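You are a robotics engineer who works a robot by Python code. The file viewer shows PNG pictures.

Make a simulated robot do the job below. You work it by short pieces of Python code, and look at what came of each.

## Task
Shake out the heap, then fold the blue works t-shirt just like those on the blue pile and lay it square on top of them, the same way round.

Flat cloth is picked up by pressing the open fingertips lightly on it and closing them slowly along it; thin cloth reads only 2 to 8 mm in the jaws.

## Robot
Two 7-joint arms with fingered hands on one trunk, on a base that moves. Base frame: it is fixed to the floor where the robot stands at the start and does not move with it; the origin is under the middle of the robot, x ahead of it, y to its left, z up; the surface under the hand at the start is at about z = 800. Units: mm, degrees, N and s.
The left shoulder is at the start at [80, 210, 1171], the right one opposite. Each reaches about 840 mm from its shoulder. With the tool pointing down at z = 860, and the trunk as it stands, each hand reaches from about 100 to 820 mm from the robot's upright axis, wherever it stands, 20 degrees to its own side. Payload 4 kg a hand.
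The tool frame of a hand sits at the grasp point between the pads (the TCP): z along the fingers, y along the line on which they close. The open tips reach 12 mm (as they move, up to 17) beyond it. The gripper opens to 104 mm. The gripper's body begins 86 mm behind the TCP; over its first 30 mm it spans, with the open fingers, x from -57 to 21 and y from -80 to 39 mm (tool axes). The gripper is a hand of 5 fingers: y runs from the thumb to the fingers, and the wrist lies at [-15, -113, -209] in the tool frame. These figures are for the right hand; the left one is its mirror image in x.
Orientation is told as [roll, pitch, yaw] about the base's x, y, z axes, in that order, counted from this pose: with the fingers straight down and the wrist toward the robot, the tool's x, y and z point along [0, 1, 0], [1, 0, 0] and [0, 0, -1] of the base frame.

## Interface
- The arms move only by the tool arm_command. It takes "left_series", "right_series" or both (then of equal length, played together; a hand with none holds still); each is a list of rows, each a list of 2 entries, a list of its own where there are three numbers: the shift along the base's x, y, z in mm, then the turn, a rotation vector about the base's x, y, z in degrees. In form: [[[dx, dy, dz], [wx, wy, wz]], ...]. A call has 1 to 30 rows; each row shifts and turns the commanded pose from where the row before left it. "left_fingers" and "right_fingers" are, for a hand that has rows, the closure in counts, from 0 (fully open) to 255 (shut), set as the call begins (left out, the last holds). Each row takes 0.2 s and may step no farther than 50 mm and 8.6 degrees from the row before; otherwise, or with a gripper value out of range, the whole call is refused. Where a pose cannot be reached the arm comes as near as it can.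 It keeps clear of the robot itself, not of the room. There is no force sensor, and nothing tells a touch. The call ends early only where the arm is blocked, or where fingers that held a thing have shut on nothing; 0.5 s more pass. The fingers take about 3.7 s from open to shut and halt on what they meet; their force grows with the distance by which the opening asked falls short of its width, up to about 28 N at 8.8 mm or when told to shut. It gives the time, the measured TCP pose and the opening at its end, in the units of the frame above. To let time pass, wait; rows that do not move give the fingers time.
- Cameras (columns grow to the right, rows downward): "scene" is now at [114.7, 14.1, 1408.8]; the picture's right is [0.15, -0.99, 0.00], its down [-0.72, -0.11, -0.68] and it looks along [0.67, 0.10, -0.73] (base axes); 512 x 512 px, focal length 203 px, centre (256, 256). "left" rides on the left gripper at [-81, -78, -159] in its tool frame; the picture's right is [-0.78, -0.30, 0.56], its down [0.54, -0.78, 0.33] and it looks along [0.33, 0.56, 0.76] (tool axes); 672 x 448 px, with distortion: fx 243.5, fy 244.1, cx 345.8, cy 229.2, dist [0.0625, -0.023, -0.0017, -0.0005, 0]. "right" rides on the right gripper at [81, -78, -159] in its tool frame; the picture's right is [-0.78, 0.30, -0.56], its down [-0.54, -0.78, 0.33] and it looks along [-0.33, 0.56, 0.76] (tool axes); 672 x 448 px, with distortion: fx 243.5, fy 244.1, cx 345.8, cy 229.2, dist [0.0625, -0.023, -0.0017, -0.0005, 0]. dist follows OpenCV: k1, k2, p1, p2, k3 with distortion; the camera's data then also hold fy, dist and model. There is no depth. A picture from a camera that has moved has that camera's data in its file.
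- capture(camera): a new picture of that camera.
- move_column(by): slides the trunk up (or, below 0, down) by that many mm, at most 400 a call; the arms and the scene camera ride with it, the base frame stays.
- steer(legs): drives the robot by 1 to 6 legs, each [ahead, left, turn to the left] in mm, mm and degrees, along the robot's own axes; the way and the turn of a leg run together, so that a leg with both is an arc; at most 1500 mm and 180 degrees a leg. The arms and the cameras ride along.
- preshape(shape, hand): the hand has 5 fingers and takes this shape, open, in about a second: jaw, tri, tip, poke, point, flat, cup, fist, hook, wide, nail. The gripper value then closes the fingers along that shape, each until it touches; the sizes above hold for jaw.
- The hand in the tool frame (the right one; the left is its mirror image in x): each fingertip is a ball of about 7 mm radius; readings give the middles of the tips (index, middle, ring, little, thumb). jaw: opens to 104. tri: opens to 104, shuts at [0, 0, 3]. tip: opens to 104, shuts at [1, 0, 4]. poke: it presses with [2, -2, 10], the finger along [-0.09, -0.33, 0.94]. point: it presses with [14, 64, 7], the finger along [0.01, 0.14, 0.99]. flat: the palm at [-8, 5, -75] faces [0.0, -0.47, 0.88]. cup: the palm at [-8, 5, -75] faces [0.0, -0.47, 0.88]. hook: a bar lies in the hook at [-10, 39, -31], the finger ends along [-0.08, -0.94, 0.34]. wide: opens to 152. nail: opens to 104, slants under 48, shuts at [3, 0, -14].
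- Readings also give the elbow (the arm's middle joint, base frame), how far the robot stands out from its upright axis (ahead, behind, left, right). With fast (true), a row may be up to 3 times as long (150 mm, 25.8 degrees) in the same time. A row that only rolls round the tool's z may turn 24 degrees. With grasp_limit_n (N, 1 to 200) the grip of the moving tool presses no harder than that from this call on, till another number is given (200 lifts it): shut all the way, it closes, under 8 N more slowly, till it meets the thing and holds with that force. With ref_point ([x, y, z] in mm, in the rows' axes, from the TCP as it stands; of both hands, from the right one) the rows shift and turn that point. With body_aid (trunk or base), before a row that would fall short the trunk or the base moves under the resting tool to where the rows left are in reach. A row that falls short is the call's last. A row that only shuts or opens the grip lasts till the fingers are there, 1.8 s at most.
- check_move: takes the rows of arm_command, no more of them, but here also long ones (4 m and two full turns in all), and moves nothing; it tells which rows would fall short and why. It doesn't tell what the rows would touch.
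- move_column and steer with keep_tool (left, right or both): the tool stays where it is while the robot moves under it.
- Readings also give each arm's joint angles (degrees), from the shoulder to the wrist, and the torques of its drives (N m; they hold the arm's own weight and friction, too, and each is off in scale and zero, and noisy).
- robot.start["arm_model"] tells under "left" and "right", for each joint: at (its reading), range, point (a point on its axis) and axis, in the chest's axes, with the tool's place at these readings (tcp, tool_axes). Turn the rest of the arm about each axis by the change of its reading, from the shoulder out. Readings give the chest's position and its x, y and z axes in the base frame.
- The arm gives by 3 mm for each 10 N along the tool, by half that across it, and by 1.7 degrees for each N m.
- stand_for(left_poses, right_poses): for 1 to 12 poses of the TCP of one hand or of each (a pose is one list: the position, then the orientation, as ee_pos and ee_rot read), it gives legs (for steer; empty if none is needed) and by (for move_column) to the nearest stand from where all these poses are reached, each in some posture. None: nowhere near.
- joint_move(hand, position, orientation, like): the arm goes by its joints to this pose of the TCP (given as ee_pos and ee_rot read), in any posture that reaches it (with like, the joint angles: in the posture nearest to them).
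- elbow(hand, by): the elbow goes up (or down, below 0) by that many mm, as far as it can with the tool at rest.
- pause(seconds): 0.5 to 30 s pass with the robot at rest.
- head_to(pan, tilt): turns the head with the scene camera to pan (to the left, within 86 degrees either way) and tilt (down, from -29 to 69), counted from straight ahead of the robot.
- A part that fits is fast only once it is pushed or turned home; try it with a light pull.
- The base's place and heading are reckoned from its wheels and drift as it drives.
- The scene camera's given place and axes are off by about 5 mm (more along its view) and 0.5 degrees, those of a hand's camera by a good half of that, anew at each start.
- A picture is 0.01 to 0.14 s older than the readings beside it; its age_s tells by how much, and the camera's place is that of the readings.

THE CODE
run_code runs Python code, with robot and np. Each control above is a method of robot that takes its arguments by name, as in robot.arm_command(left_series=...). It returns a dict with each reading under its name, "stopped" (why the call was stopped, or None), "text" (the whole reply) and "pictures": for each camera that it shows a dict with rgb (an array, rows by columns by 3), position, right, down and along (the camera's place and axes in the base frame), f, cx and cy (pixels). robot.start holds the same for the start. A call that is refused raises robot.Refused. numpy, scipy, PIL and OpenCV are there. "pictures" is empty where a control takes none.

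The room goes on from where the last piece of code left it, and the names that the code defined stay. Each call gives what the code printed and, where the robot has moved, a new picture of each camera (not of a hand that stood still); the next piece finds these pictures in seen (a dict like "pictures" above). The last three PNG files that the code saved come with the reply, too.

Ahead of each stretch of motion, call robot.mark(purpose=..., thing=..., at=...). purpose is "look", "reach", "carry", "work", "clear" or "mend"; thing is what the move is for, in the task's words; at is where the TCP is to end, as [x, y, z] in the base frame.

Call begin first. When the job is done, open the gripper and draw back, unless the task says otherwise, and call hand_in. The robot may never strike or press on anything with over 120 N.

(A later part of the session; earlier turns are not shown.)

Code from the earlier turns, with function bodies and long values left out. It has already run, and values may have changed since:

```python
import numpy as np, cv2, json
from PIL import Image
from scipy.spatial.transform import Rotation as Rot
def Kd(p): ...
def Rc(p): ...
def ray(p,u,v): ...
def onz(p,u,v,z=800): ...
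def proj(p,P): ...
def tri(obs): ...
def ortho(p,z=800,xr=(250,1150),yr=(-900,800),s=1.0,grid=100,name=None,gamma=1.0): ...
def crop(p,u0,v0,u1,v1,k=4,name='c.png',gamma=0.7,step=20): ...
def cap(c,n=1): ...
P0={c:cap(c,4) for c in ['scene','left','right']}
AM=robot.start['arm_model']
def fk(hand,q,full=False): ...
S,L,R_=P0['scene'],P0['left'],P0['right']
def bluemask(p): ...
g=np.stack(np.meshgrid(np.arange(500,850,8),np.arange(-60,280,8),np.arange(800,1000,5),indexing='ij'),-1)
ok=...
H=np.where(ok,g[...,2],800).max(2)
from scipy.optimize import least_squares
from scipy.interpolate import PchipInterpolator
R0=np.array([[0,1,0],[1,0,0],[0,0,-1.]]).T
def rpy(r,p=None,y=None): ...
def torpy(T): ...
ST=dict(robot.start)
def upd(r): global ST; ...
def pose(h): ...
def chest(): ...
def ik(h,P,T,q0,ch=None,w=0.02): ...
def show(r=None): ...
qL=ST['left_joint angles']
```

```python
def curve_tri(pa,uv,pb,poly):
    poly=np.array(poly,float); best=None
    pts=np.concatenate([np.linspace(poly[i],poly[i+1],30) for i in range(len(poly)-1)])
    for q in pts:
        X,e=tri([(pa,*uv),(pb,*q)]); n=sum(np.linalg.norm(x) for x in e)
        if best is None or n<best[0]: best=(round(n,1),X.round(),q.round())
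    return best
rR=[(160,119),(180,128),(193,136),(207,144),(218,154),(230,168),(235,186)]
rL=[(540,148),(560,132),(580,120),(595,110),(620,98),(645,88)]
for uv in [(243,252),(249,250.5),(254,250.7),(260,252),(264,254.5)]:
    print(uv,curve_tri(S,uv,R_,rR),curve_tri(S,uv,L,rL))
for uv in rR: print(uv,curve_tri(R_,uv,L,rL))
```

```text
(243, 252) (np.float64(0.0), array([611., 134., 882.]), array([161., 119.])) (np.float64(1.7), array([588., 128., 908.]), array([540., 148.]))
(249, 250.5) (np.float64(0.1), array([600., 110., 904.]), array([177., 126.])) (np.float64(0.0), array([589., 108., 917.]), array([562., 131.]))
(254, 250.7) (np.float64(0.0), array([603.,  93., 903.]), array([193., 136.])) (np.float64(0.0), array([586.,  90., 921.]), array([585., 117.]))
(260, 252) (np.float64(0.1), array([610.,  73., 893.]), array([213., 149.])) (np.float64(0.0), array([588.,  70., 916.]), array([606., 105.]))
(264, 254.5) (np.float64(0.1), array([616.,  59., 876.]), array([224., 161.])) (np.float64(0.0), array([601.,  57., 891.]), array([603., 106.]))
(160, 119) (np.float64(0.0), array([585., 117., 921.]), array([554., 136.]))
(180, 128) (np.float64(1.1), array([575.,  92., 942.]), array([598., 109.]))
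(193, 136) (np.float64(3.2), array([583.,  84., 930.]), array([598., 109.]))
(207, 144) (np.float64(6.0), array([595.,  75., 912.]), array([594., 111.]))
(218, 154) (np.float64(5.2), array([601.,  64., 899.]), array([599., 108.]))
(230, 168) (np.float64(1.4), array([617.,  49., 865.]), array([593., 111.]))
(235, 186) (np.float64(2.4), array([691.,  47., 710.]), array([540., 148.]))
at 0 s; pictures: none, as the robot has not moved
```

```python
q,e,el=ik('right',[490,-140,1000],rpy(0,0,15),[45,62,-55,105,45,-95,30]); print(q,e,el)
robot.mark(purpose='reach',thing='heap (blue works t-shirt)',at=[612,100,862])
r=upd(robot.joint_move(hand='right',position=[490,-140,1000],orientation=[0,0,15],like=[float(x) for x in q])); show(r)
P1={c:cap(c,4) for c in ['scene','right']}
r=upd(robot.steer(legs=[[120,240,0]])); show(r); print(r['stands out'])
Image.fromarray(P1['scene']['rgb']).resize((1024,1024),Image.LANCZOS).save('s.png')
Image.fromarray(P1['right']['rgb']).save('r.png')
```

```text
[ 39.5  62.2 -57.5 110.8  46.6 -97.4  31.8] 0.0 [ 270. -389. 1021.]
t 4.6 stopped: None base [0.8, 0.1, 0.2] chest z 1170.7
  left [515.8, 323.4, 1037.3] [-0.1, 0.2, 0.0] w 103.7 q [57.7, 66.7, -48.0, 100.5, 53.0, -97.9, 18.4] elb [212.0, 446.0, 1040.0]
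  right [490.1, -140.0, 999.7] [0.1, 0.0, 14.9] w 103.7 q [38.5, 60.2, -55.4, 111.5, 45.0, -99.1, 30.6] elb [268.9, -381.0, 1012.0]
t 6.9 stopped: None base [121.7, 238.7, -0.1] chest z 1170.6
  left [638.0, 563.7, 1036.5] [-0.1, 0.2, 0.1] w 103.7 q [57.7, 66.7, -48.0, 100.4, 53.0, -97.9, 18.4] elb [333.0, 685.0, 1040.0]
  right [612.8, 100.3, 1000.0] [0.1, 0.0, 15.0] w 103.7 q [38.4, 60.3, -55.3, 111.4, 45.1, -99.1, 30.6] elb [392.0, -142.0, 1012.0]
[590.0, 270.0, 520.0, 450.0]
at 7 s; pictures: scene, right, left, s.png, r.png
```

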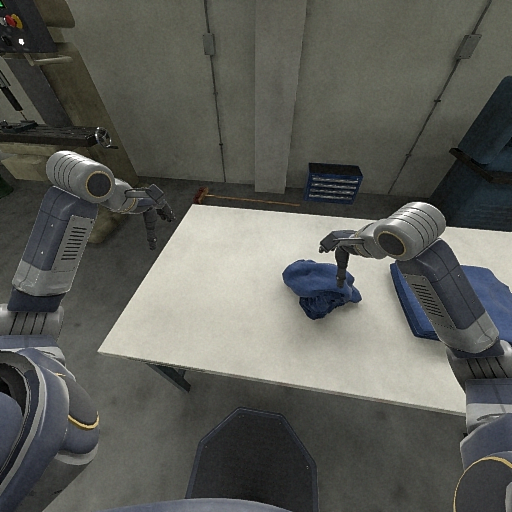

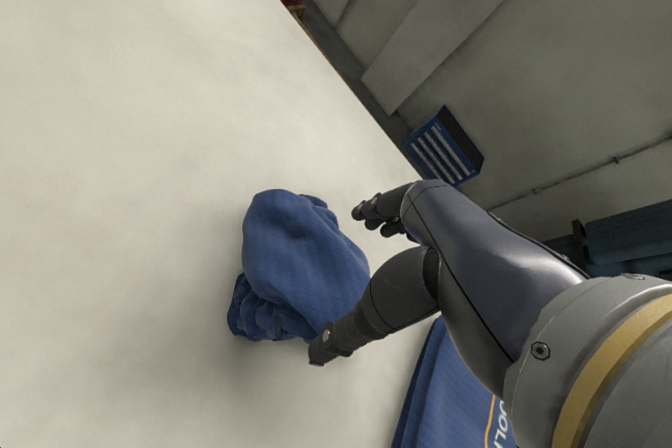

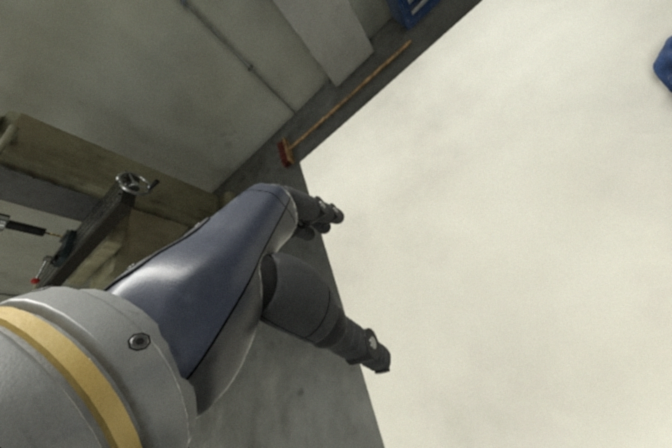

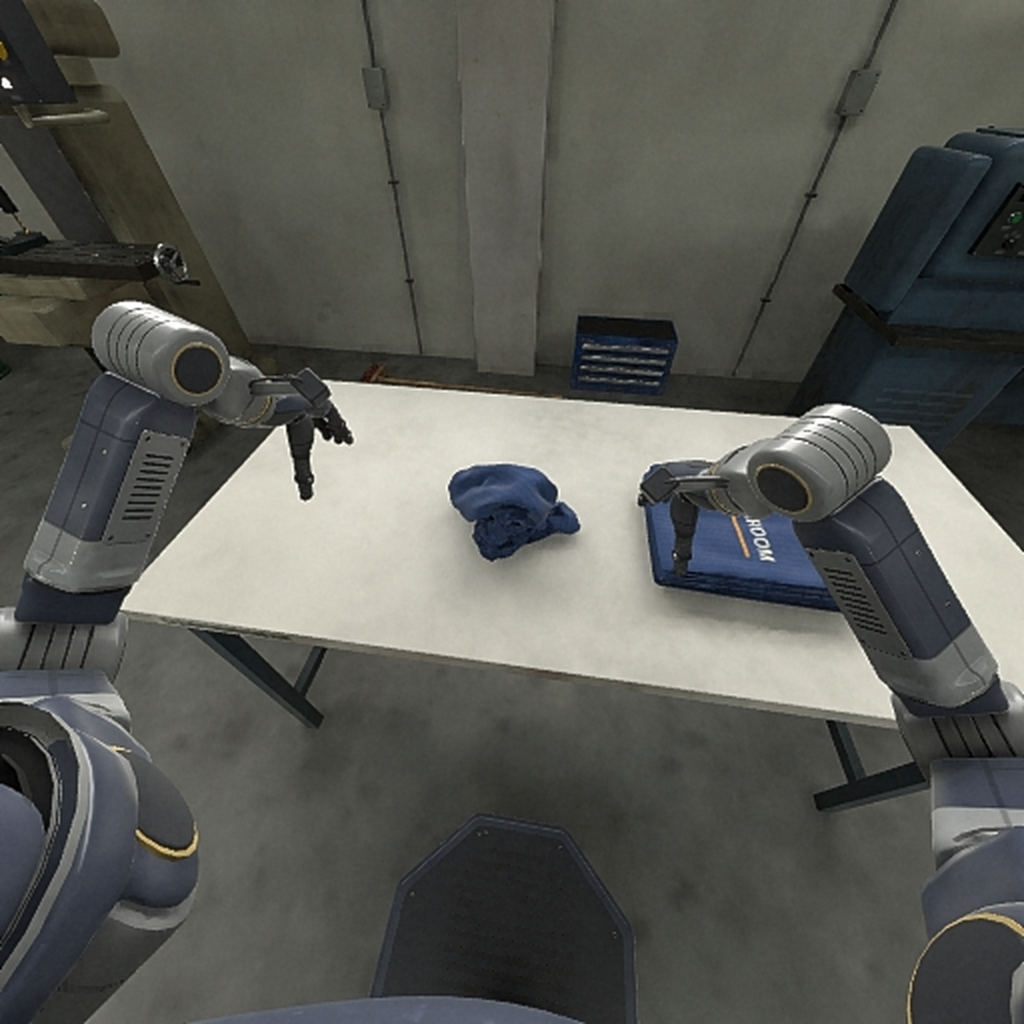

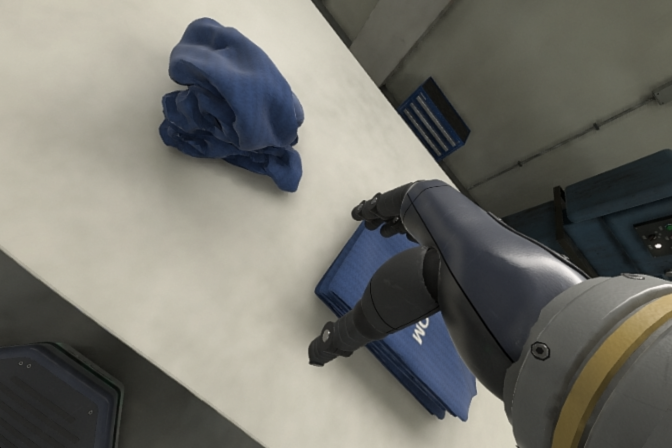

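```python
from scipy.spatial.transform import Slerp
def asT(o): 
    o=np.array(o,float); return o if o.shape==(3,3) else rpy(o)
def plan(W,v=40,w=7.5,ramp=2,start=None,n=None):
    # W: hand -> list of (pos, orient); v mm/row, w deg/row
    seq={h:[(start[h] if start and h in start else pose(h))]+[(np.array(p,float),asT(o)) for p,o in W[h]] for h in W}
    m=len(next(iter(seq.values()))); seg=np.zeros(m-1)
    for h,s in seq.items():
        assert len(s)==m
        for i in range(m-1):
            a=np.degrees(Rot.from_matrix(s[i+1][1]@s[i][1].T).magnitude())
            seg[i]=max(seg[i],np.linalg.norm(s[i+1][0]-s[i][0])/v,a/w,1e-3)
    t=np.r_[0,np.cumsum(seg)]; N=n or max(1,int(np.ceil(t[-1]+ramp)))
    while True:
        k=np.arange(N); sp=np.minimum(1,np.minimum(k+1,N-k)/(ramp+1)); u=np.r_[0,np.cumsum(sp)]/sp.sum()*t[-1]; u=np.clip(u,0,t[-1])
        out={};ok=True;ps={}
        for h,s in seq.items():
            P=PchipInterpolator(t,np.array([x[0] for x in s]))(u); Rs=Slerp(t,Rot.from_matrix([x[1] for x in s]))(u)
            d=np.diff(P,axis=0); rv=np.degrees((Rs[1:]*Rs[:-1].inv()).as_rotvec())
            if np.linalg.norm(d,axis=1).max()>49.5 or np.linalg.norm(rv,axis=1).max()>8.5: ok=False
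            out[h]=[[d[i].round(2).tolist(),rv[i].round(3).tolist()] for i in range(N)]; ps[h]=(P,Rs.as_matrix())
        if ok: return out,ps
        N+=1
def send(rows,lf=None,rf=None,**kw):
    N=len(next(iter(rows.values()))); r=None
    for i in range(0,N,30):
        a={h+'_series':rows[h][i:i+30] for h in rows}
        if lf is not None and 'left' in rows: a['left_fingers']=int(lf)
        if rf is not None and 'right' in rows: a['right_fingers']=int(rf)
        r=upd(robot.arm_command(**a,**kw))
        if r['stopped']: print('STOPPED',r['stopped']); break
    return r
def go(left=None,right=None,lf=None,rf=None,v=40,w=7.5,ramp=2,n=None,quiet=False,**kw):
    W={h:x for h,x in(('left',left),('right',right)) if x is not None}
    rows,_=plan(W,v,w,ramp,n=n); r=send(rows,lf,rf,**kw)
    if not quiet: show(r)
    return r
def chk(left=None,right=None,**kw):
    W={h:x for h,x in(('left',left),('right',right)) if x is not None}
    rows,_=plan(W,ramp=0,**kw); N=len(next(iter(rows.values())))
    if N>30:
        k=int(np.ceil(N/30)); 
        for h in rows:
            nr=[]
            for i in range(0,N,k):
                d=np.sum([x[0] for x in rows[h][i:i+k]],0); Q=Rot.identity()
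                for x in rows[h][i:i+k]: Q=Rot.from_rotvec(x[1],degrees=True)*Q
                nr.append([d.tolist(),Q.as_rotvec(degrees=True).tolist()])
            rows[h]=nr
    print(robot.check_move(**{h+'_series':rows[h] for h in rows})['text'])
Z=[[0,0,0],[0,0,0]]
def grip(lf=None,rf=None,n=1,**kw):
    rows={}
    if lf is not None: rows['left']=[Z]*n
    if rf is not None: rows['right']=[Z]*n
    return send(rows,lf,rf,**kw)
r=go(right=[([612,100,860],[0,0,5])],v=35)
Image.fromarray(cap('right')['rgb']).save('a.png')
r=grip(rf=255,n=12); show(r); print(r['text'])
```

```text
t 8.7 stopped: None base [121.7, 238.7, -0.2] chest z 1171.3
  left [637.3, 562.8, 1037.2] [-0.1, 0.2, 0.0] w 103.7 q [57.7, 66.6, -48.1, 100.4, 53.0, -97.8, 18.3] elb [333.0, 685.0, 1040.0]
  right [610.9, 99.2, 861.3] [-0.2, -0.1, 5.1] w 103.7 q [47.5, 39.0, -75.2, 109.3, 19.3, -84.1, 34.9] elb [313.0, -120.0, 935.0]
t 15.6 stopped: None base [121.7, 238.7, -0.2] chest z 1171.2
  left [637.5, 562.7, 1037.2] [-0.1, 0.2, 0.0] w 103.7 q [57.7, 66.6, -48.1, 100.5, 53.0, -97.8, 18.4] elb [333.0, 685.0, 1040.0]
  right [611.1, 99.6, 860.9] [0.1, 0.0, 5.2] w 0.0 q [47.7, 38.8, -75.0, 109.3, 19.6, -83.9, 34.7] elb [312.0, -120.0, 934.0]
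time_s: 15.6
left_ee_pos: [637.5, 562.7, 1037.2]
left_ee_rot: [-0.1, 0.2, 0.0]
left_gripper_width: 103.7
left_shape: jaw
left_fingertips: [[-6.3, 58.4, 3.0], [11.4, 59.6, 3.9], [28.5, 59.4, 0.1], [43.3, 56.8, -19.1], [0.2, -59.0, 2.0]]
left_joint angles: [57.7, 66.6, -48.1, 100.5, 53.0, -97.8, 18.4]
left_joint torques: [-0.28, 11.71, 3.37, 1.52, -0.25, 0.89, 0.0]
left_elbow: [333.0, 685.0, 1040.0]
right_ee_pos: [611.1, 99.6, 860.9]
right_ee_rot: [0.1, 0.0, 5.2]
right_gripper_width: 0.0
right_shape: jaw
right_fingertips: [[6.8, 2.5, 3.3], [-10.8, 2.3, 4.2], [-27.0, 1.1, 1.0], [-41.9, 2.0, -12.1], [0.9, -18.9, 3.7]]
right_joint angles: [47.7, 38.8, -75.0, 109.3, 19.6, -83.9, 34.7]
right_joint torques: [-0.1, 6.66, 2.0, 4.09, -0.36, 0.32, -0.03]
right_elbow: [312.0, -120.0, 934.0]
right joints allow a turn about the tool's z of: [50.0, -210.0]
trunk travel left (down, up): [-546.0, 294.0]
robot x, y, heading: [121.7, 238.7, -0.2]
stands out: [590.0, 270.0, 520.0, 430.0]
chest position: [124.7, 239.5, 1171.2]
chest axes: [[1.0, 0.0007, -0.0024], [-0.0007, 1.0, -0.0006], [0.0024, 0.0006, 1.0]]
head pan, tilt: [8.4, 47.0]
at 16 s; pictures: scene, right, a.png
```

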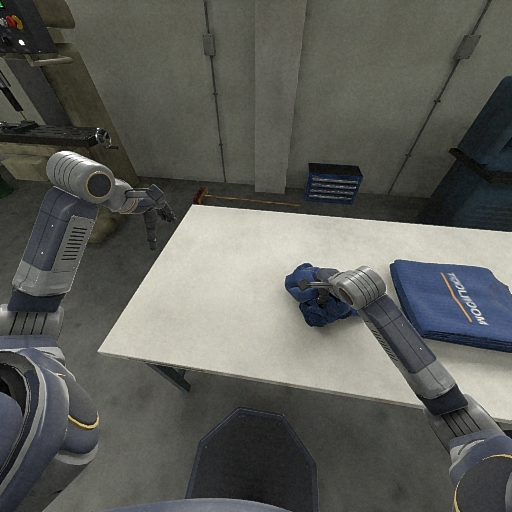

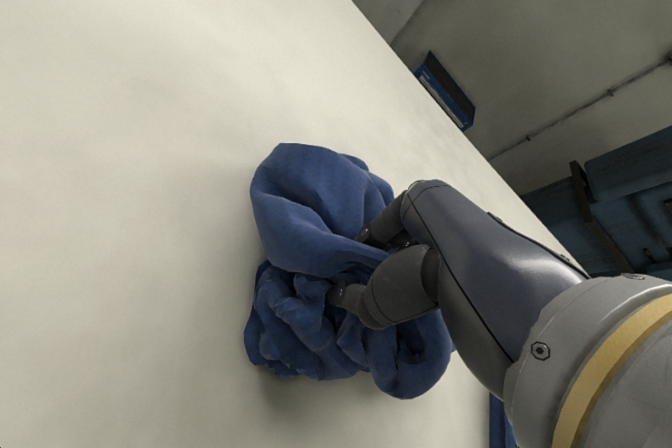

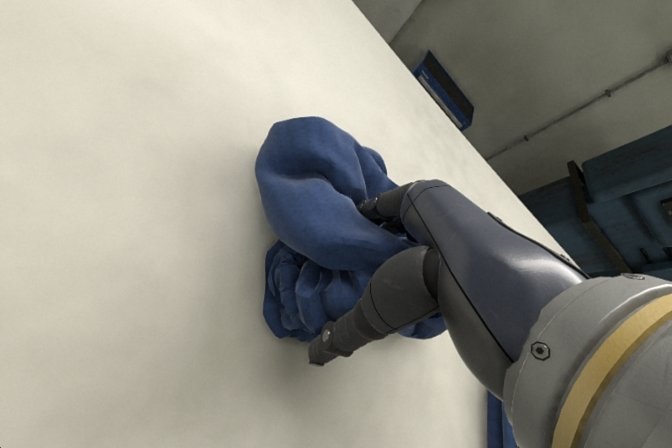

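```python
P2={c:cap(c,4) for c in ['scene']}
ortho(P2['scene'],z=845,xr=(450,900),yr=(-600,-100),s=2.4,grid=50,name='pile.png',gamma=0.7)
robot.mark(purpose='work',thing='shake out the heap',at=[680,220,1640])
r=upd(robot.move_column(by=285)); show(r)
ch=chest()
for o in ([0,-60,20],[0,-75,20],[0,-45,20]):
    print(o,ik('right',[680,220,1640],rpy(o),ST['right_joint angles']))
chk(right=[([680,220,1640],[0,-65,20])])
```

```text
t 22.6 stopped: None base [121.7, 238.7, -0.2] chest z 1455.4
  left [638.5, 562.9, 1321.7] [-0.1, 0.2, 0.0] w 103.7 q [57.7, 66.7, -48.1, 100.4, 53.1, -97.9, 18.4] elb [333.0, 685.0, 1325.0]
  right [611.6, 100.0, 1144.8] [0.2, 0.0, 5.1] w 0.0 q [47.8, 38.8, -75.1, 109.4, 19.6, -83.9, 34.8] elb [311.0, -120.0, 1218.0]
[0, -60, 20] (array([ 19.5,  88.3, -41.9, 104.5,  23.1, -71.3,  42.9]), 0.0, array([ 481.,  -84., 1431.]))
[0, -75, 20] (array([ 20.2,  76.5, -46.3, 110.2,   2. , -57.1,  49.2]), 0.0, array([ 469.,  -85., 1371.]))
[0, -45, 20] (array([ 16.6,  98.1, -38.4,  93.7,  38.5, -83.1,  37.2]), 0.0, array([ 487.,  -70., 1482.]))
every row is in reach
right fingertips at the last pose, as now bent (base frame): [[683.0, 226.0, 1641.0], [688.0, 211.0, 1640.0], [690.0, 194.0, 1641.0], [685.0, 176.0, 1647.0], [676.0, 218.0, 1621.0]]
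at 24 s; pictures: scene, right, left, pile.png
```

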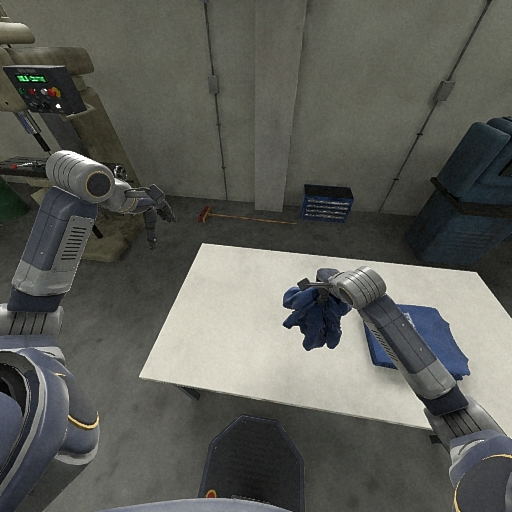

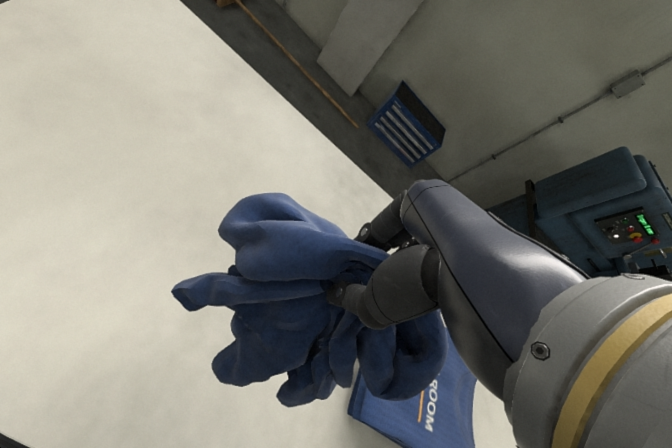

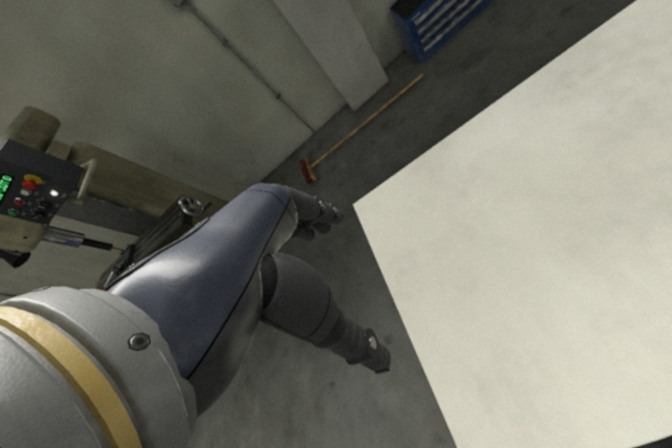

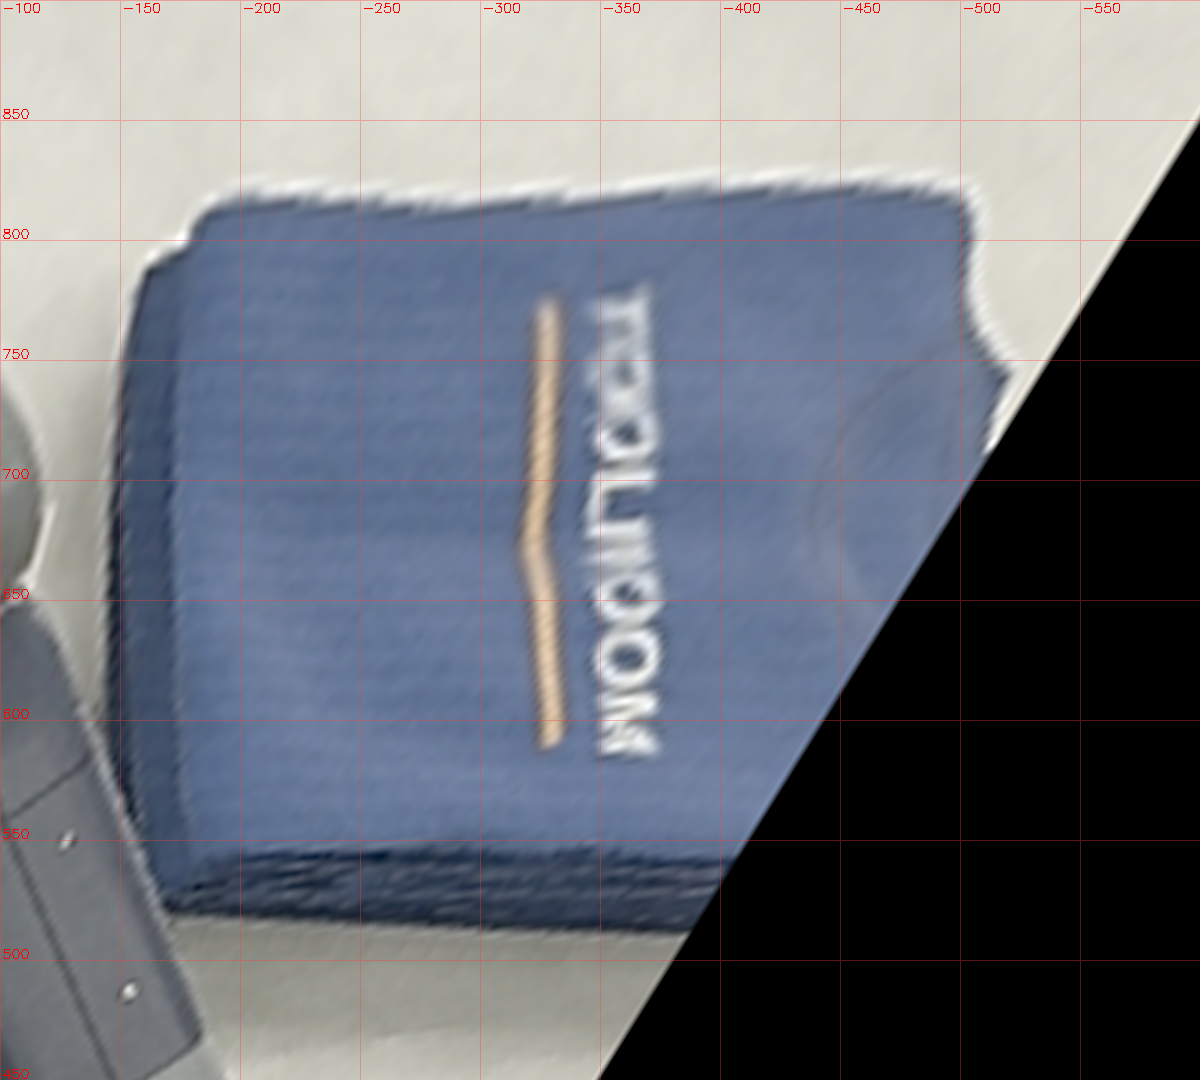

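```python
r=go(right=[([690,230,1500],[0,-45,20])],v=45)
Image.fromarray(cap('scene')['rgb']).resize((1024,1024),Image.LANCZOS).save('a.png')
up=[[0,0,90],[0,0,0]]; dn=[[0,0,-90],[0,0,0]]
rows=[up,Z,dn,Z,up,Z,dn,Z,up,Z,dn,Z,Z]
rows=[up,dn,up,dn,up,dn,Z,Z]
r=upd(robot.arm_command(right_series=rows,fast=True)); show(r); print(r['right_fingertips'])
```

```text
t 27.1 stopped: None base [121.7, 238.7, -0.2] chest z 1455.1
  left [638.2, 563.3, 1322.2] [-0.1, 0.2, 0.0] w 103.7 q [57.8, 66.8, -48.0, 100.5, 53.2, -98.0, 18.4] elb [333.0, 686.0, 1325.0]
  right [689.4, 229.7, 1500.5] [-0.1, -45.0, 19.9] w 0.0 q [19.5, 74.4, -48.7, 109.2, 21.7, -76.2, 41.3] elb [466.0, -80.0, 1362.0]
t 30.1 stopped: None base [121.7, 238.7, -0.2] chest z 1455.0
  left [638.1, 563.5, 1322.2] [-0.1, 0.2, 0.0] w 103.7 q [57.7, 66.8, -47.9, 100.5, 53.2, -98.0, 18.4] elb [333.0, 686.0, 1325.0]
  right [689.4, 229.4, 1500.4] [-0.1, -45.0, 20.0] w 0.0 q [19.8, 74.5, -48.9, 109.2, 21.8, -76.0, 41.6] elb [466.0, -82.0, 1362.0]
[[6.1, 4.7, 5.0], [-9.8, 3.6, 5.4], [-27.3, 0.4, 0.7], [-41.9, 2.0, -12.1], [2.3, -16.6, 3.5]]
at 30 s; pictures: scene, right, a.png
```

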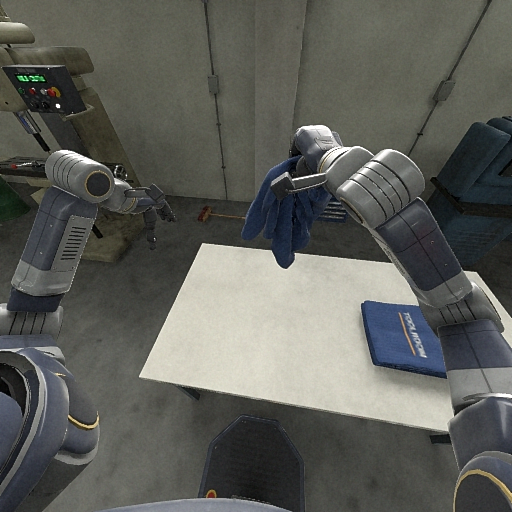

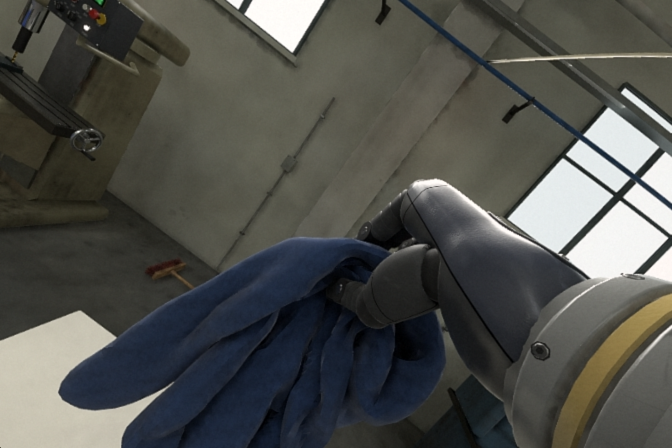

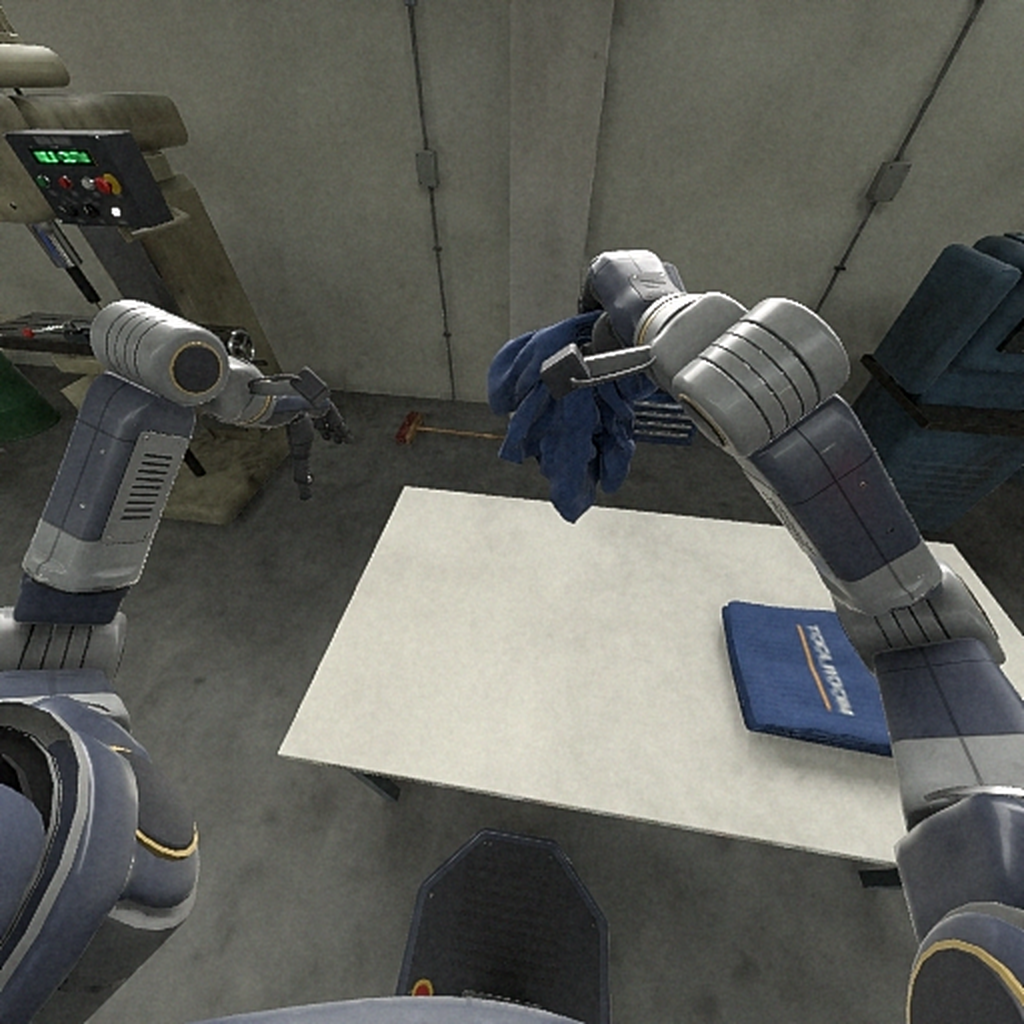

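```python
P3={c:cap(c,4) for c in ['scene','right']}
crop(P3['scene'],225,130,355,280,8,'c1.png',gamma=0.5,step=10)
crop(P3['right'],40,210,460,448,3,'c2.png',gamma=0.5)
print(tri([(P3['scene'],243,239),(P3['right'],61,392)]))
```

```text
(array([ 672.25327222,  352.98183196, 1285.8052502 ]), [array([0.8, 0.6]), array([-0.8, -3.7])])
at 32 s; pictures: c1.png, c2.png
```

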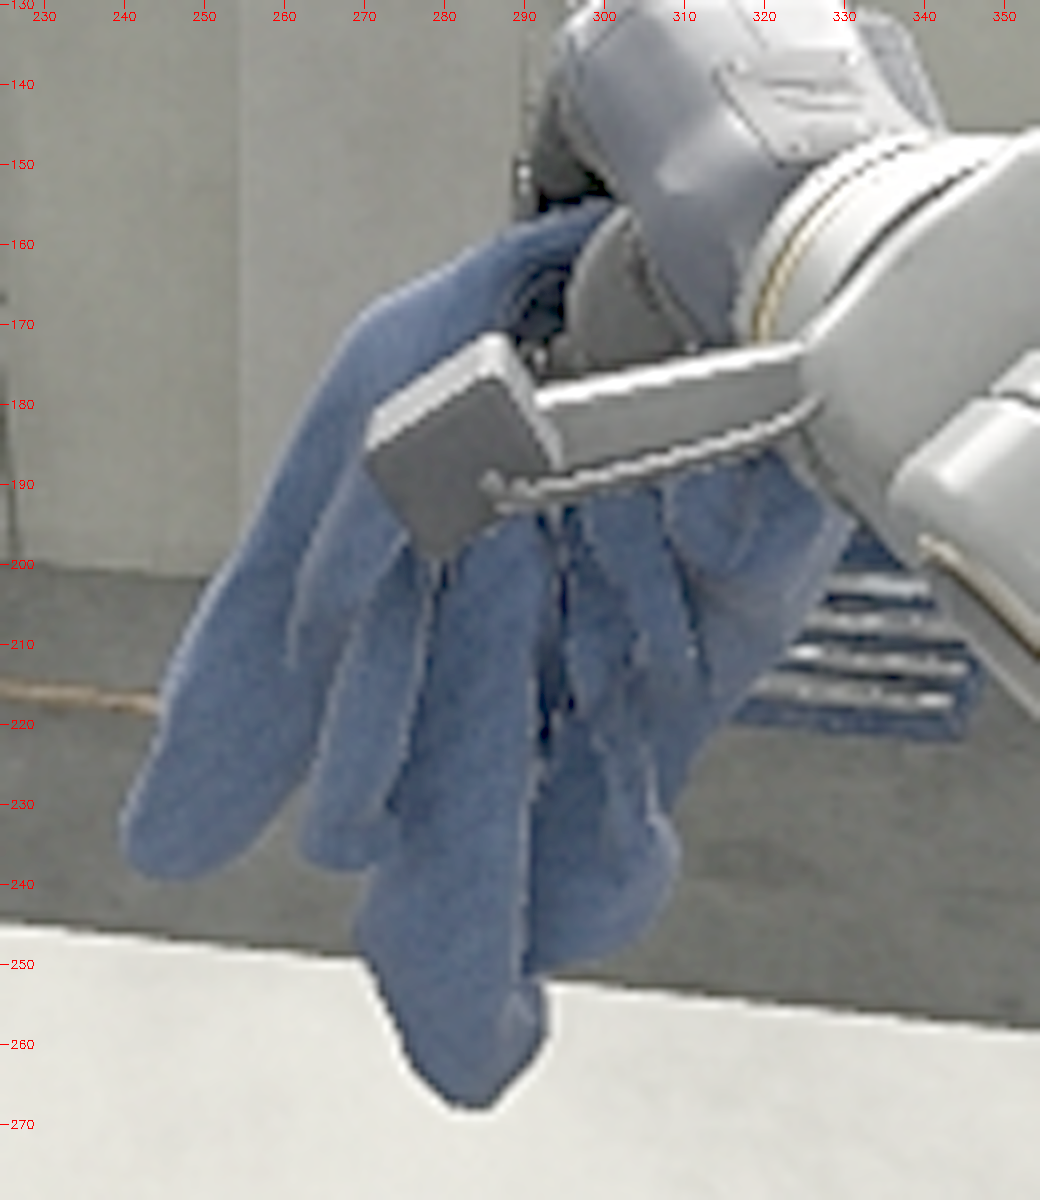

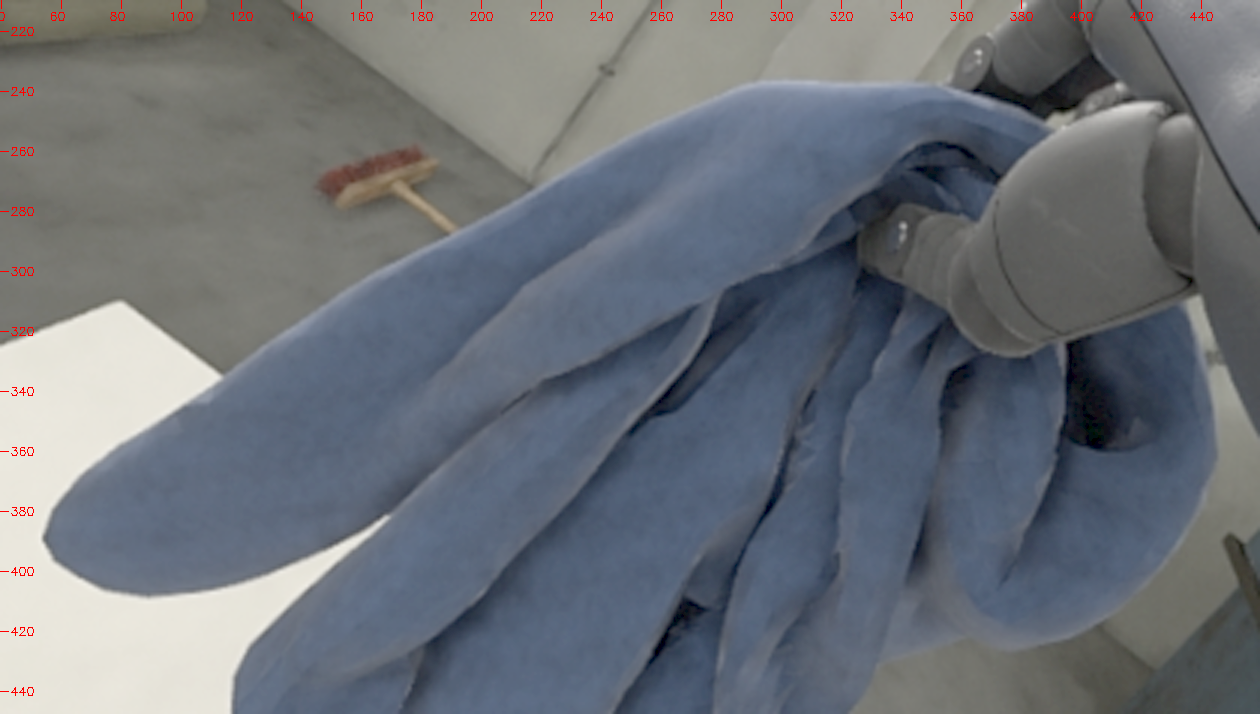

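```python
for o in ([-90,0,30],[-75,0,30],[-90,0,45]):
    print(o,ik('left',[590,450,1240],rpy(o),ST['left_joint angles']),ik('left',[650,240,1230],rpy(o),ST['left_joint angles']))
robot.mark(purpose='reach',thing='lowest corner of the t-shirt',at=[660,300,1240])
r=go(left=[([590,460,1240],[-80,0,30])],v=40)
P4={c:cap(c,3) for c in ['scene','left']}
Image.fromarray((255*(P4['left']['rgb']/255.)**0.6).astype(np.uint8)).resize((1344,896),Image.LANCZOS).save('a.png')
```

```text
[-90, 0, 30] (array([ 72.1, -12. , -31.8, 108. ,  80.1, -65. ,   8.5]), 0.0, array([ 169.,  377., 1165.])) (array([ 53.8,  -9. , -65.5, 100.6,  54.1, -14.3,  28.4]), 0.0, array([ 156.,  415., 1160.]))
[-75, 0, 30] (array([ 69.6,  -7.6, -33. , 116.1,  62.8, -67.2,  18.3]), 0.0, array([ 173.,  400., 1160.])) (array([ 40.4,   1.1, -60.6, 108.1,   4.1, -30.6,  77.8]), 0.0, array([ 188.,  459., 1155.]))
[-90, 0, 45] (array([ 69.3, -25.8, -30.7, 115.1,  75.1, -49.8,   3.3]), 0.0, array([ 142.,  315., 1193.])) (array([ 64.2, -27.9, -71.9, 100.2,  48.4,  -3. ,  15.3]), 0.0, array([ 122.,  325., 1193.]))
t 35.9 stopped: None base [121.7, 238.7, -0.2] chest z 1455.7
  left [588.4, 458.9, 1241.0] [-79.9, 0.0, 30.0] w 103.7 q [75.5, -9.0, -35.0, 113.4, 69.2, -68.5, 14.4] elb [175.0, 391.0, 1162.0]
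  right [689.3, 228.2, 1500.3] [0.0, -45.0, 19.9] w 0.0 q [19.8, 74.4, -49.0, 109.1, 21.7, -75.9, 41.5] elb [465.0, -82.0, 1362.0]
at 36 s; pictures: scene, left, a.png
```

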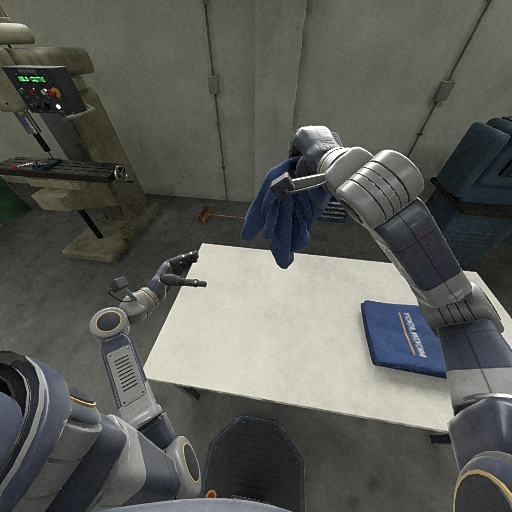

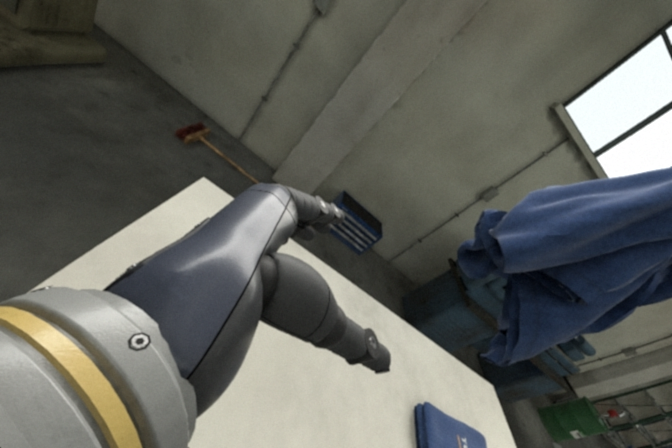

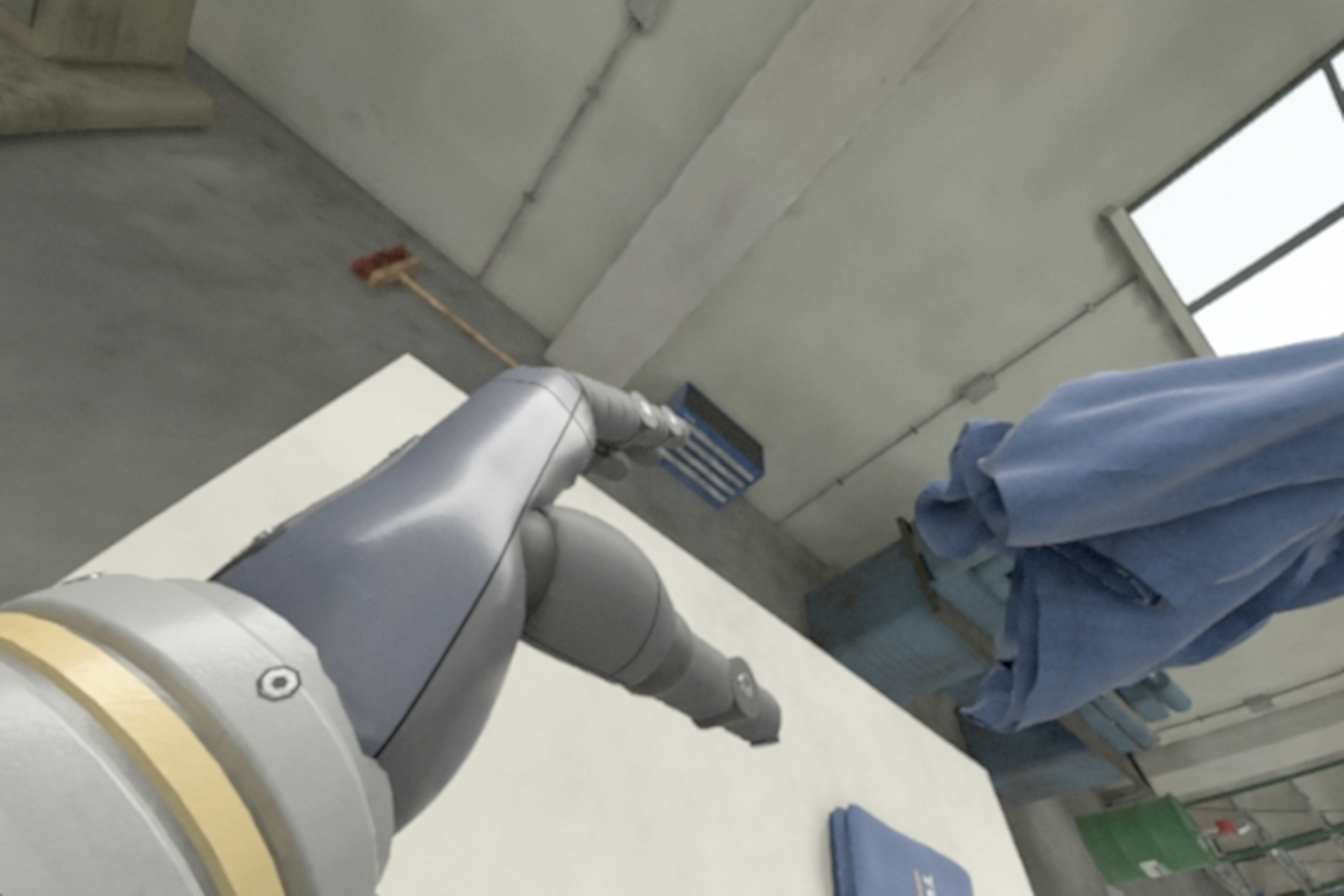

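```python
P4={c:cap(c,6) for c in ['scene','left']}
crop(P4['left'],440,160,672,380,6,'c1.png',gamma=0.5)
S,L=P4['scene'],P4['left']
print('low',tri([(S,284,268),(L,487,360)]))
print('left',tri([(S,243,239),(L,497,250)]))
print('2nd',tri([(S,264,237),(L,583,303)]))
def epi(pa,uv,pb,ds=(400,900)):
    r=ray(pa,*uv); o=np.array(pa['position']); d=np.arange(ds[0],ds[1],50)
    return [(np.round(o+r*k).tolist(),np.round(proj(pb,o+r*k)[0]).tolist()) for k in d]
for x in epi(S,(284,268),L,(500,800)): print(x)
```

```text
low (array([ 626.9858245 ,  225.53960974, 1230.22873047]), [array([0. , 0.2]), array([ 0.1, -0.4])])
left (array([ 642.4212285 ,  348.84632401, 1320.99066655]), [array([-0.6, -1.4]), array([-0.8,  4.3])])
2nd (array([ 614.38755462,  285.62572498, 1350.38592088]), [array([0.5, 1.7]), array([ 1. , -5.1])])
([559.0, 230.0, 1312.0], [609.0, 406.0])
([591.0, 228.0, 1274.0], [541.0, 380.0])
([623.0, 226.0, 1235.0], [492.0, 361.0])
([655.0, 224.0, 1197.0], [457.0, 347.0])
([688.0, 222.0, 1159.0], [430.0, 337.0])
([720.0, 220.0, 1121.0], [409.0, 328.0])
at 36 s; pictures: c1.png
```

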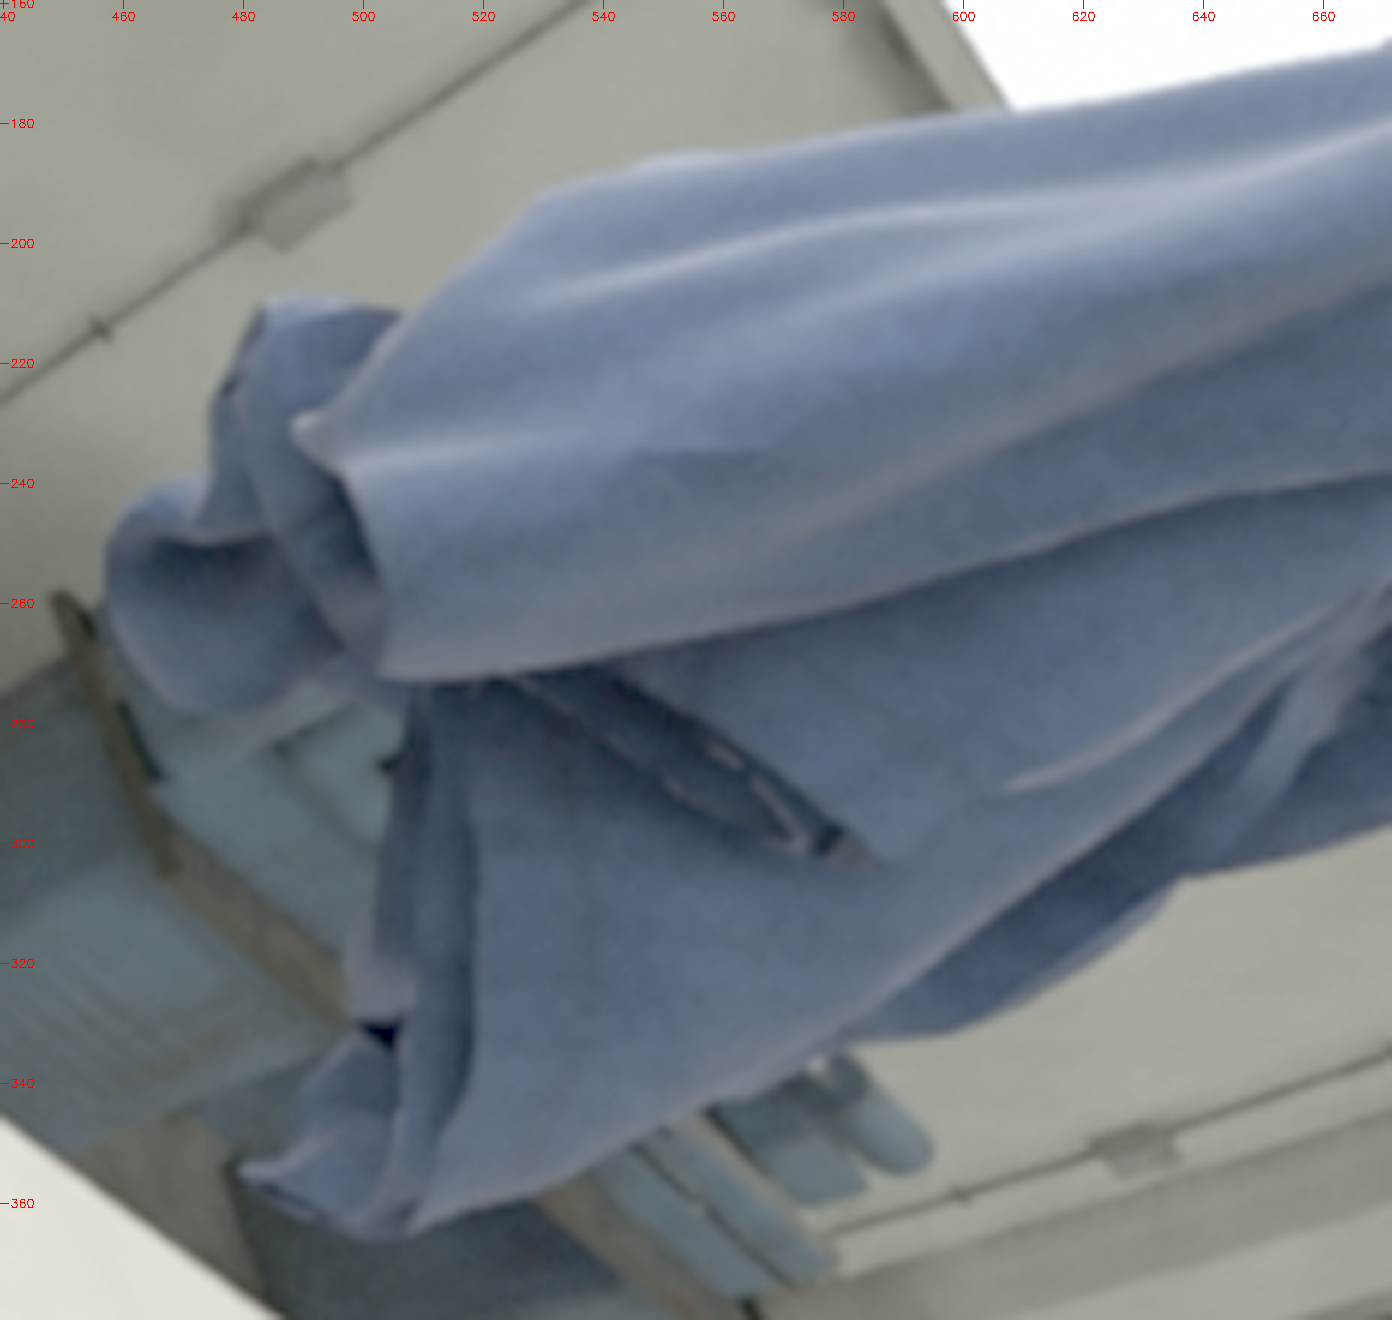

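```python
out=[(270,238),(269,245),(272,253),(275,261),(279,266),(284,268)]
out2=[(284,268),(289,264),(293,258),(292,252),(290,240),(291,220)]
for uv in [(480,354),(500,364),(512,360),(517,340),(518,315),(517,290),(498,322),(504,295)]:
    print(uv,curve_tri(L,uv,S,out),curve_tri(L,uv,S,out2))
```

```text
(480, 354) (np.float64(0.1), array([ 633.,  231., 1227.]), array([282., 267.])) (np.float64(0.0), array([ 638.,  222., 1223.]), array([285., 267.]))
(500, 364) (np.float64(0.0), array([ 617.,  227., 1243.]), array([284., 268.])) (np.float64(0.1), array([ 617.,  226., 1242.]), array([284., 268.]))
(512, 360) (np.float64(0.1), array([ 609.,  243., 1261.]), array([278., 265.])) (np.float64(0.1), array([ 623.,  215., 1253.]), array([288., 264.]))
(517, 340) (np.float64(0.0), array([ 617.,  258., 1279.]), array([274., 258.])) (np.float64(0.2), array([ 648.,  206., 1266.]), array([293., 256.]))
(518, 315) (np.float64(0.1), array([ 634.,  269., 1294.]), array([271., 250.])) (np.float64(0.3), array([ 671.,  213., 1283.]), array([291., 245.]))
(517, 290) (np.float64(0.1), array([ 656.,  275., 1308.]), array([270., 240.])) (np.float64(0.1), array([ 700.,  218., 1299.]), array([290., 234.]))
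(498, 322) (np.float64(0.2), array([ 639.,  263., 1272.]), array([272., 254.])) (np.float64(0.2), array([ 677.,  208., 1256.]), array([292., 251.]))
(504, 295) (np.float64(0.0), array([ 657.,  276., 1294.]), array([269., 244.])) (np.float64(0.5), array([ 703.,  217., 1282.]), array([290., 238.]))
at 36 s; pictures: none, as the robot has not moved
```

```python
robot.mark(purpose='reach',thing='lowest corner of the t-shirt',at=[626,222,1248])
r=go(left=[([580,320,1235],[-85,0,25]),([626,222,1248],[-85,0,25])],v=35,lf=40)
p=cap('left',2); crop(p,260,140,600,420,4,'a.png',gamma=0.5)
print(proj(p,[[624,228,1248],[633,228,1225]]))
```

```text
t 39.0 stopped: None base [121.7, 238.7, -0.2] chest z 1455.8
  left [626.3, 222.0, 1248.0] [-84.9, 0.3, 25.0] w 88.1 q [76.3, -32.6, -70.6, 108.5, 46.6, -41.4, 10.4] elb [144.0, 291.0, 1207.0]
  right [689.4, 227.2, 1500.3] [0.0, -45.1, 19.9] w 0.0 q [19.8, 74.4, -49.0, 109.1, 21.7, -75.9, 41.5] elb [465.0, -82.0, 1362.0]
[[344.68042479 272.55705032]
 [324.81914774 278.09649714]]
at 39 s; pictures: scene, left, a.png
```

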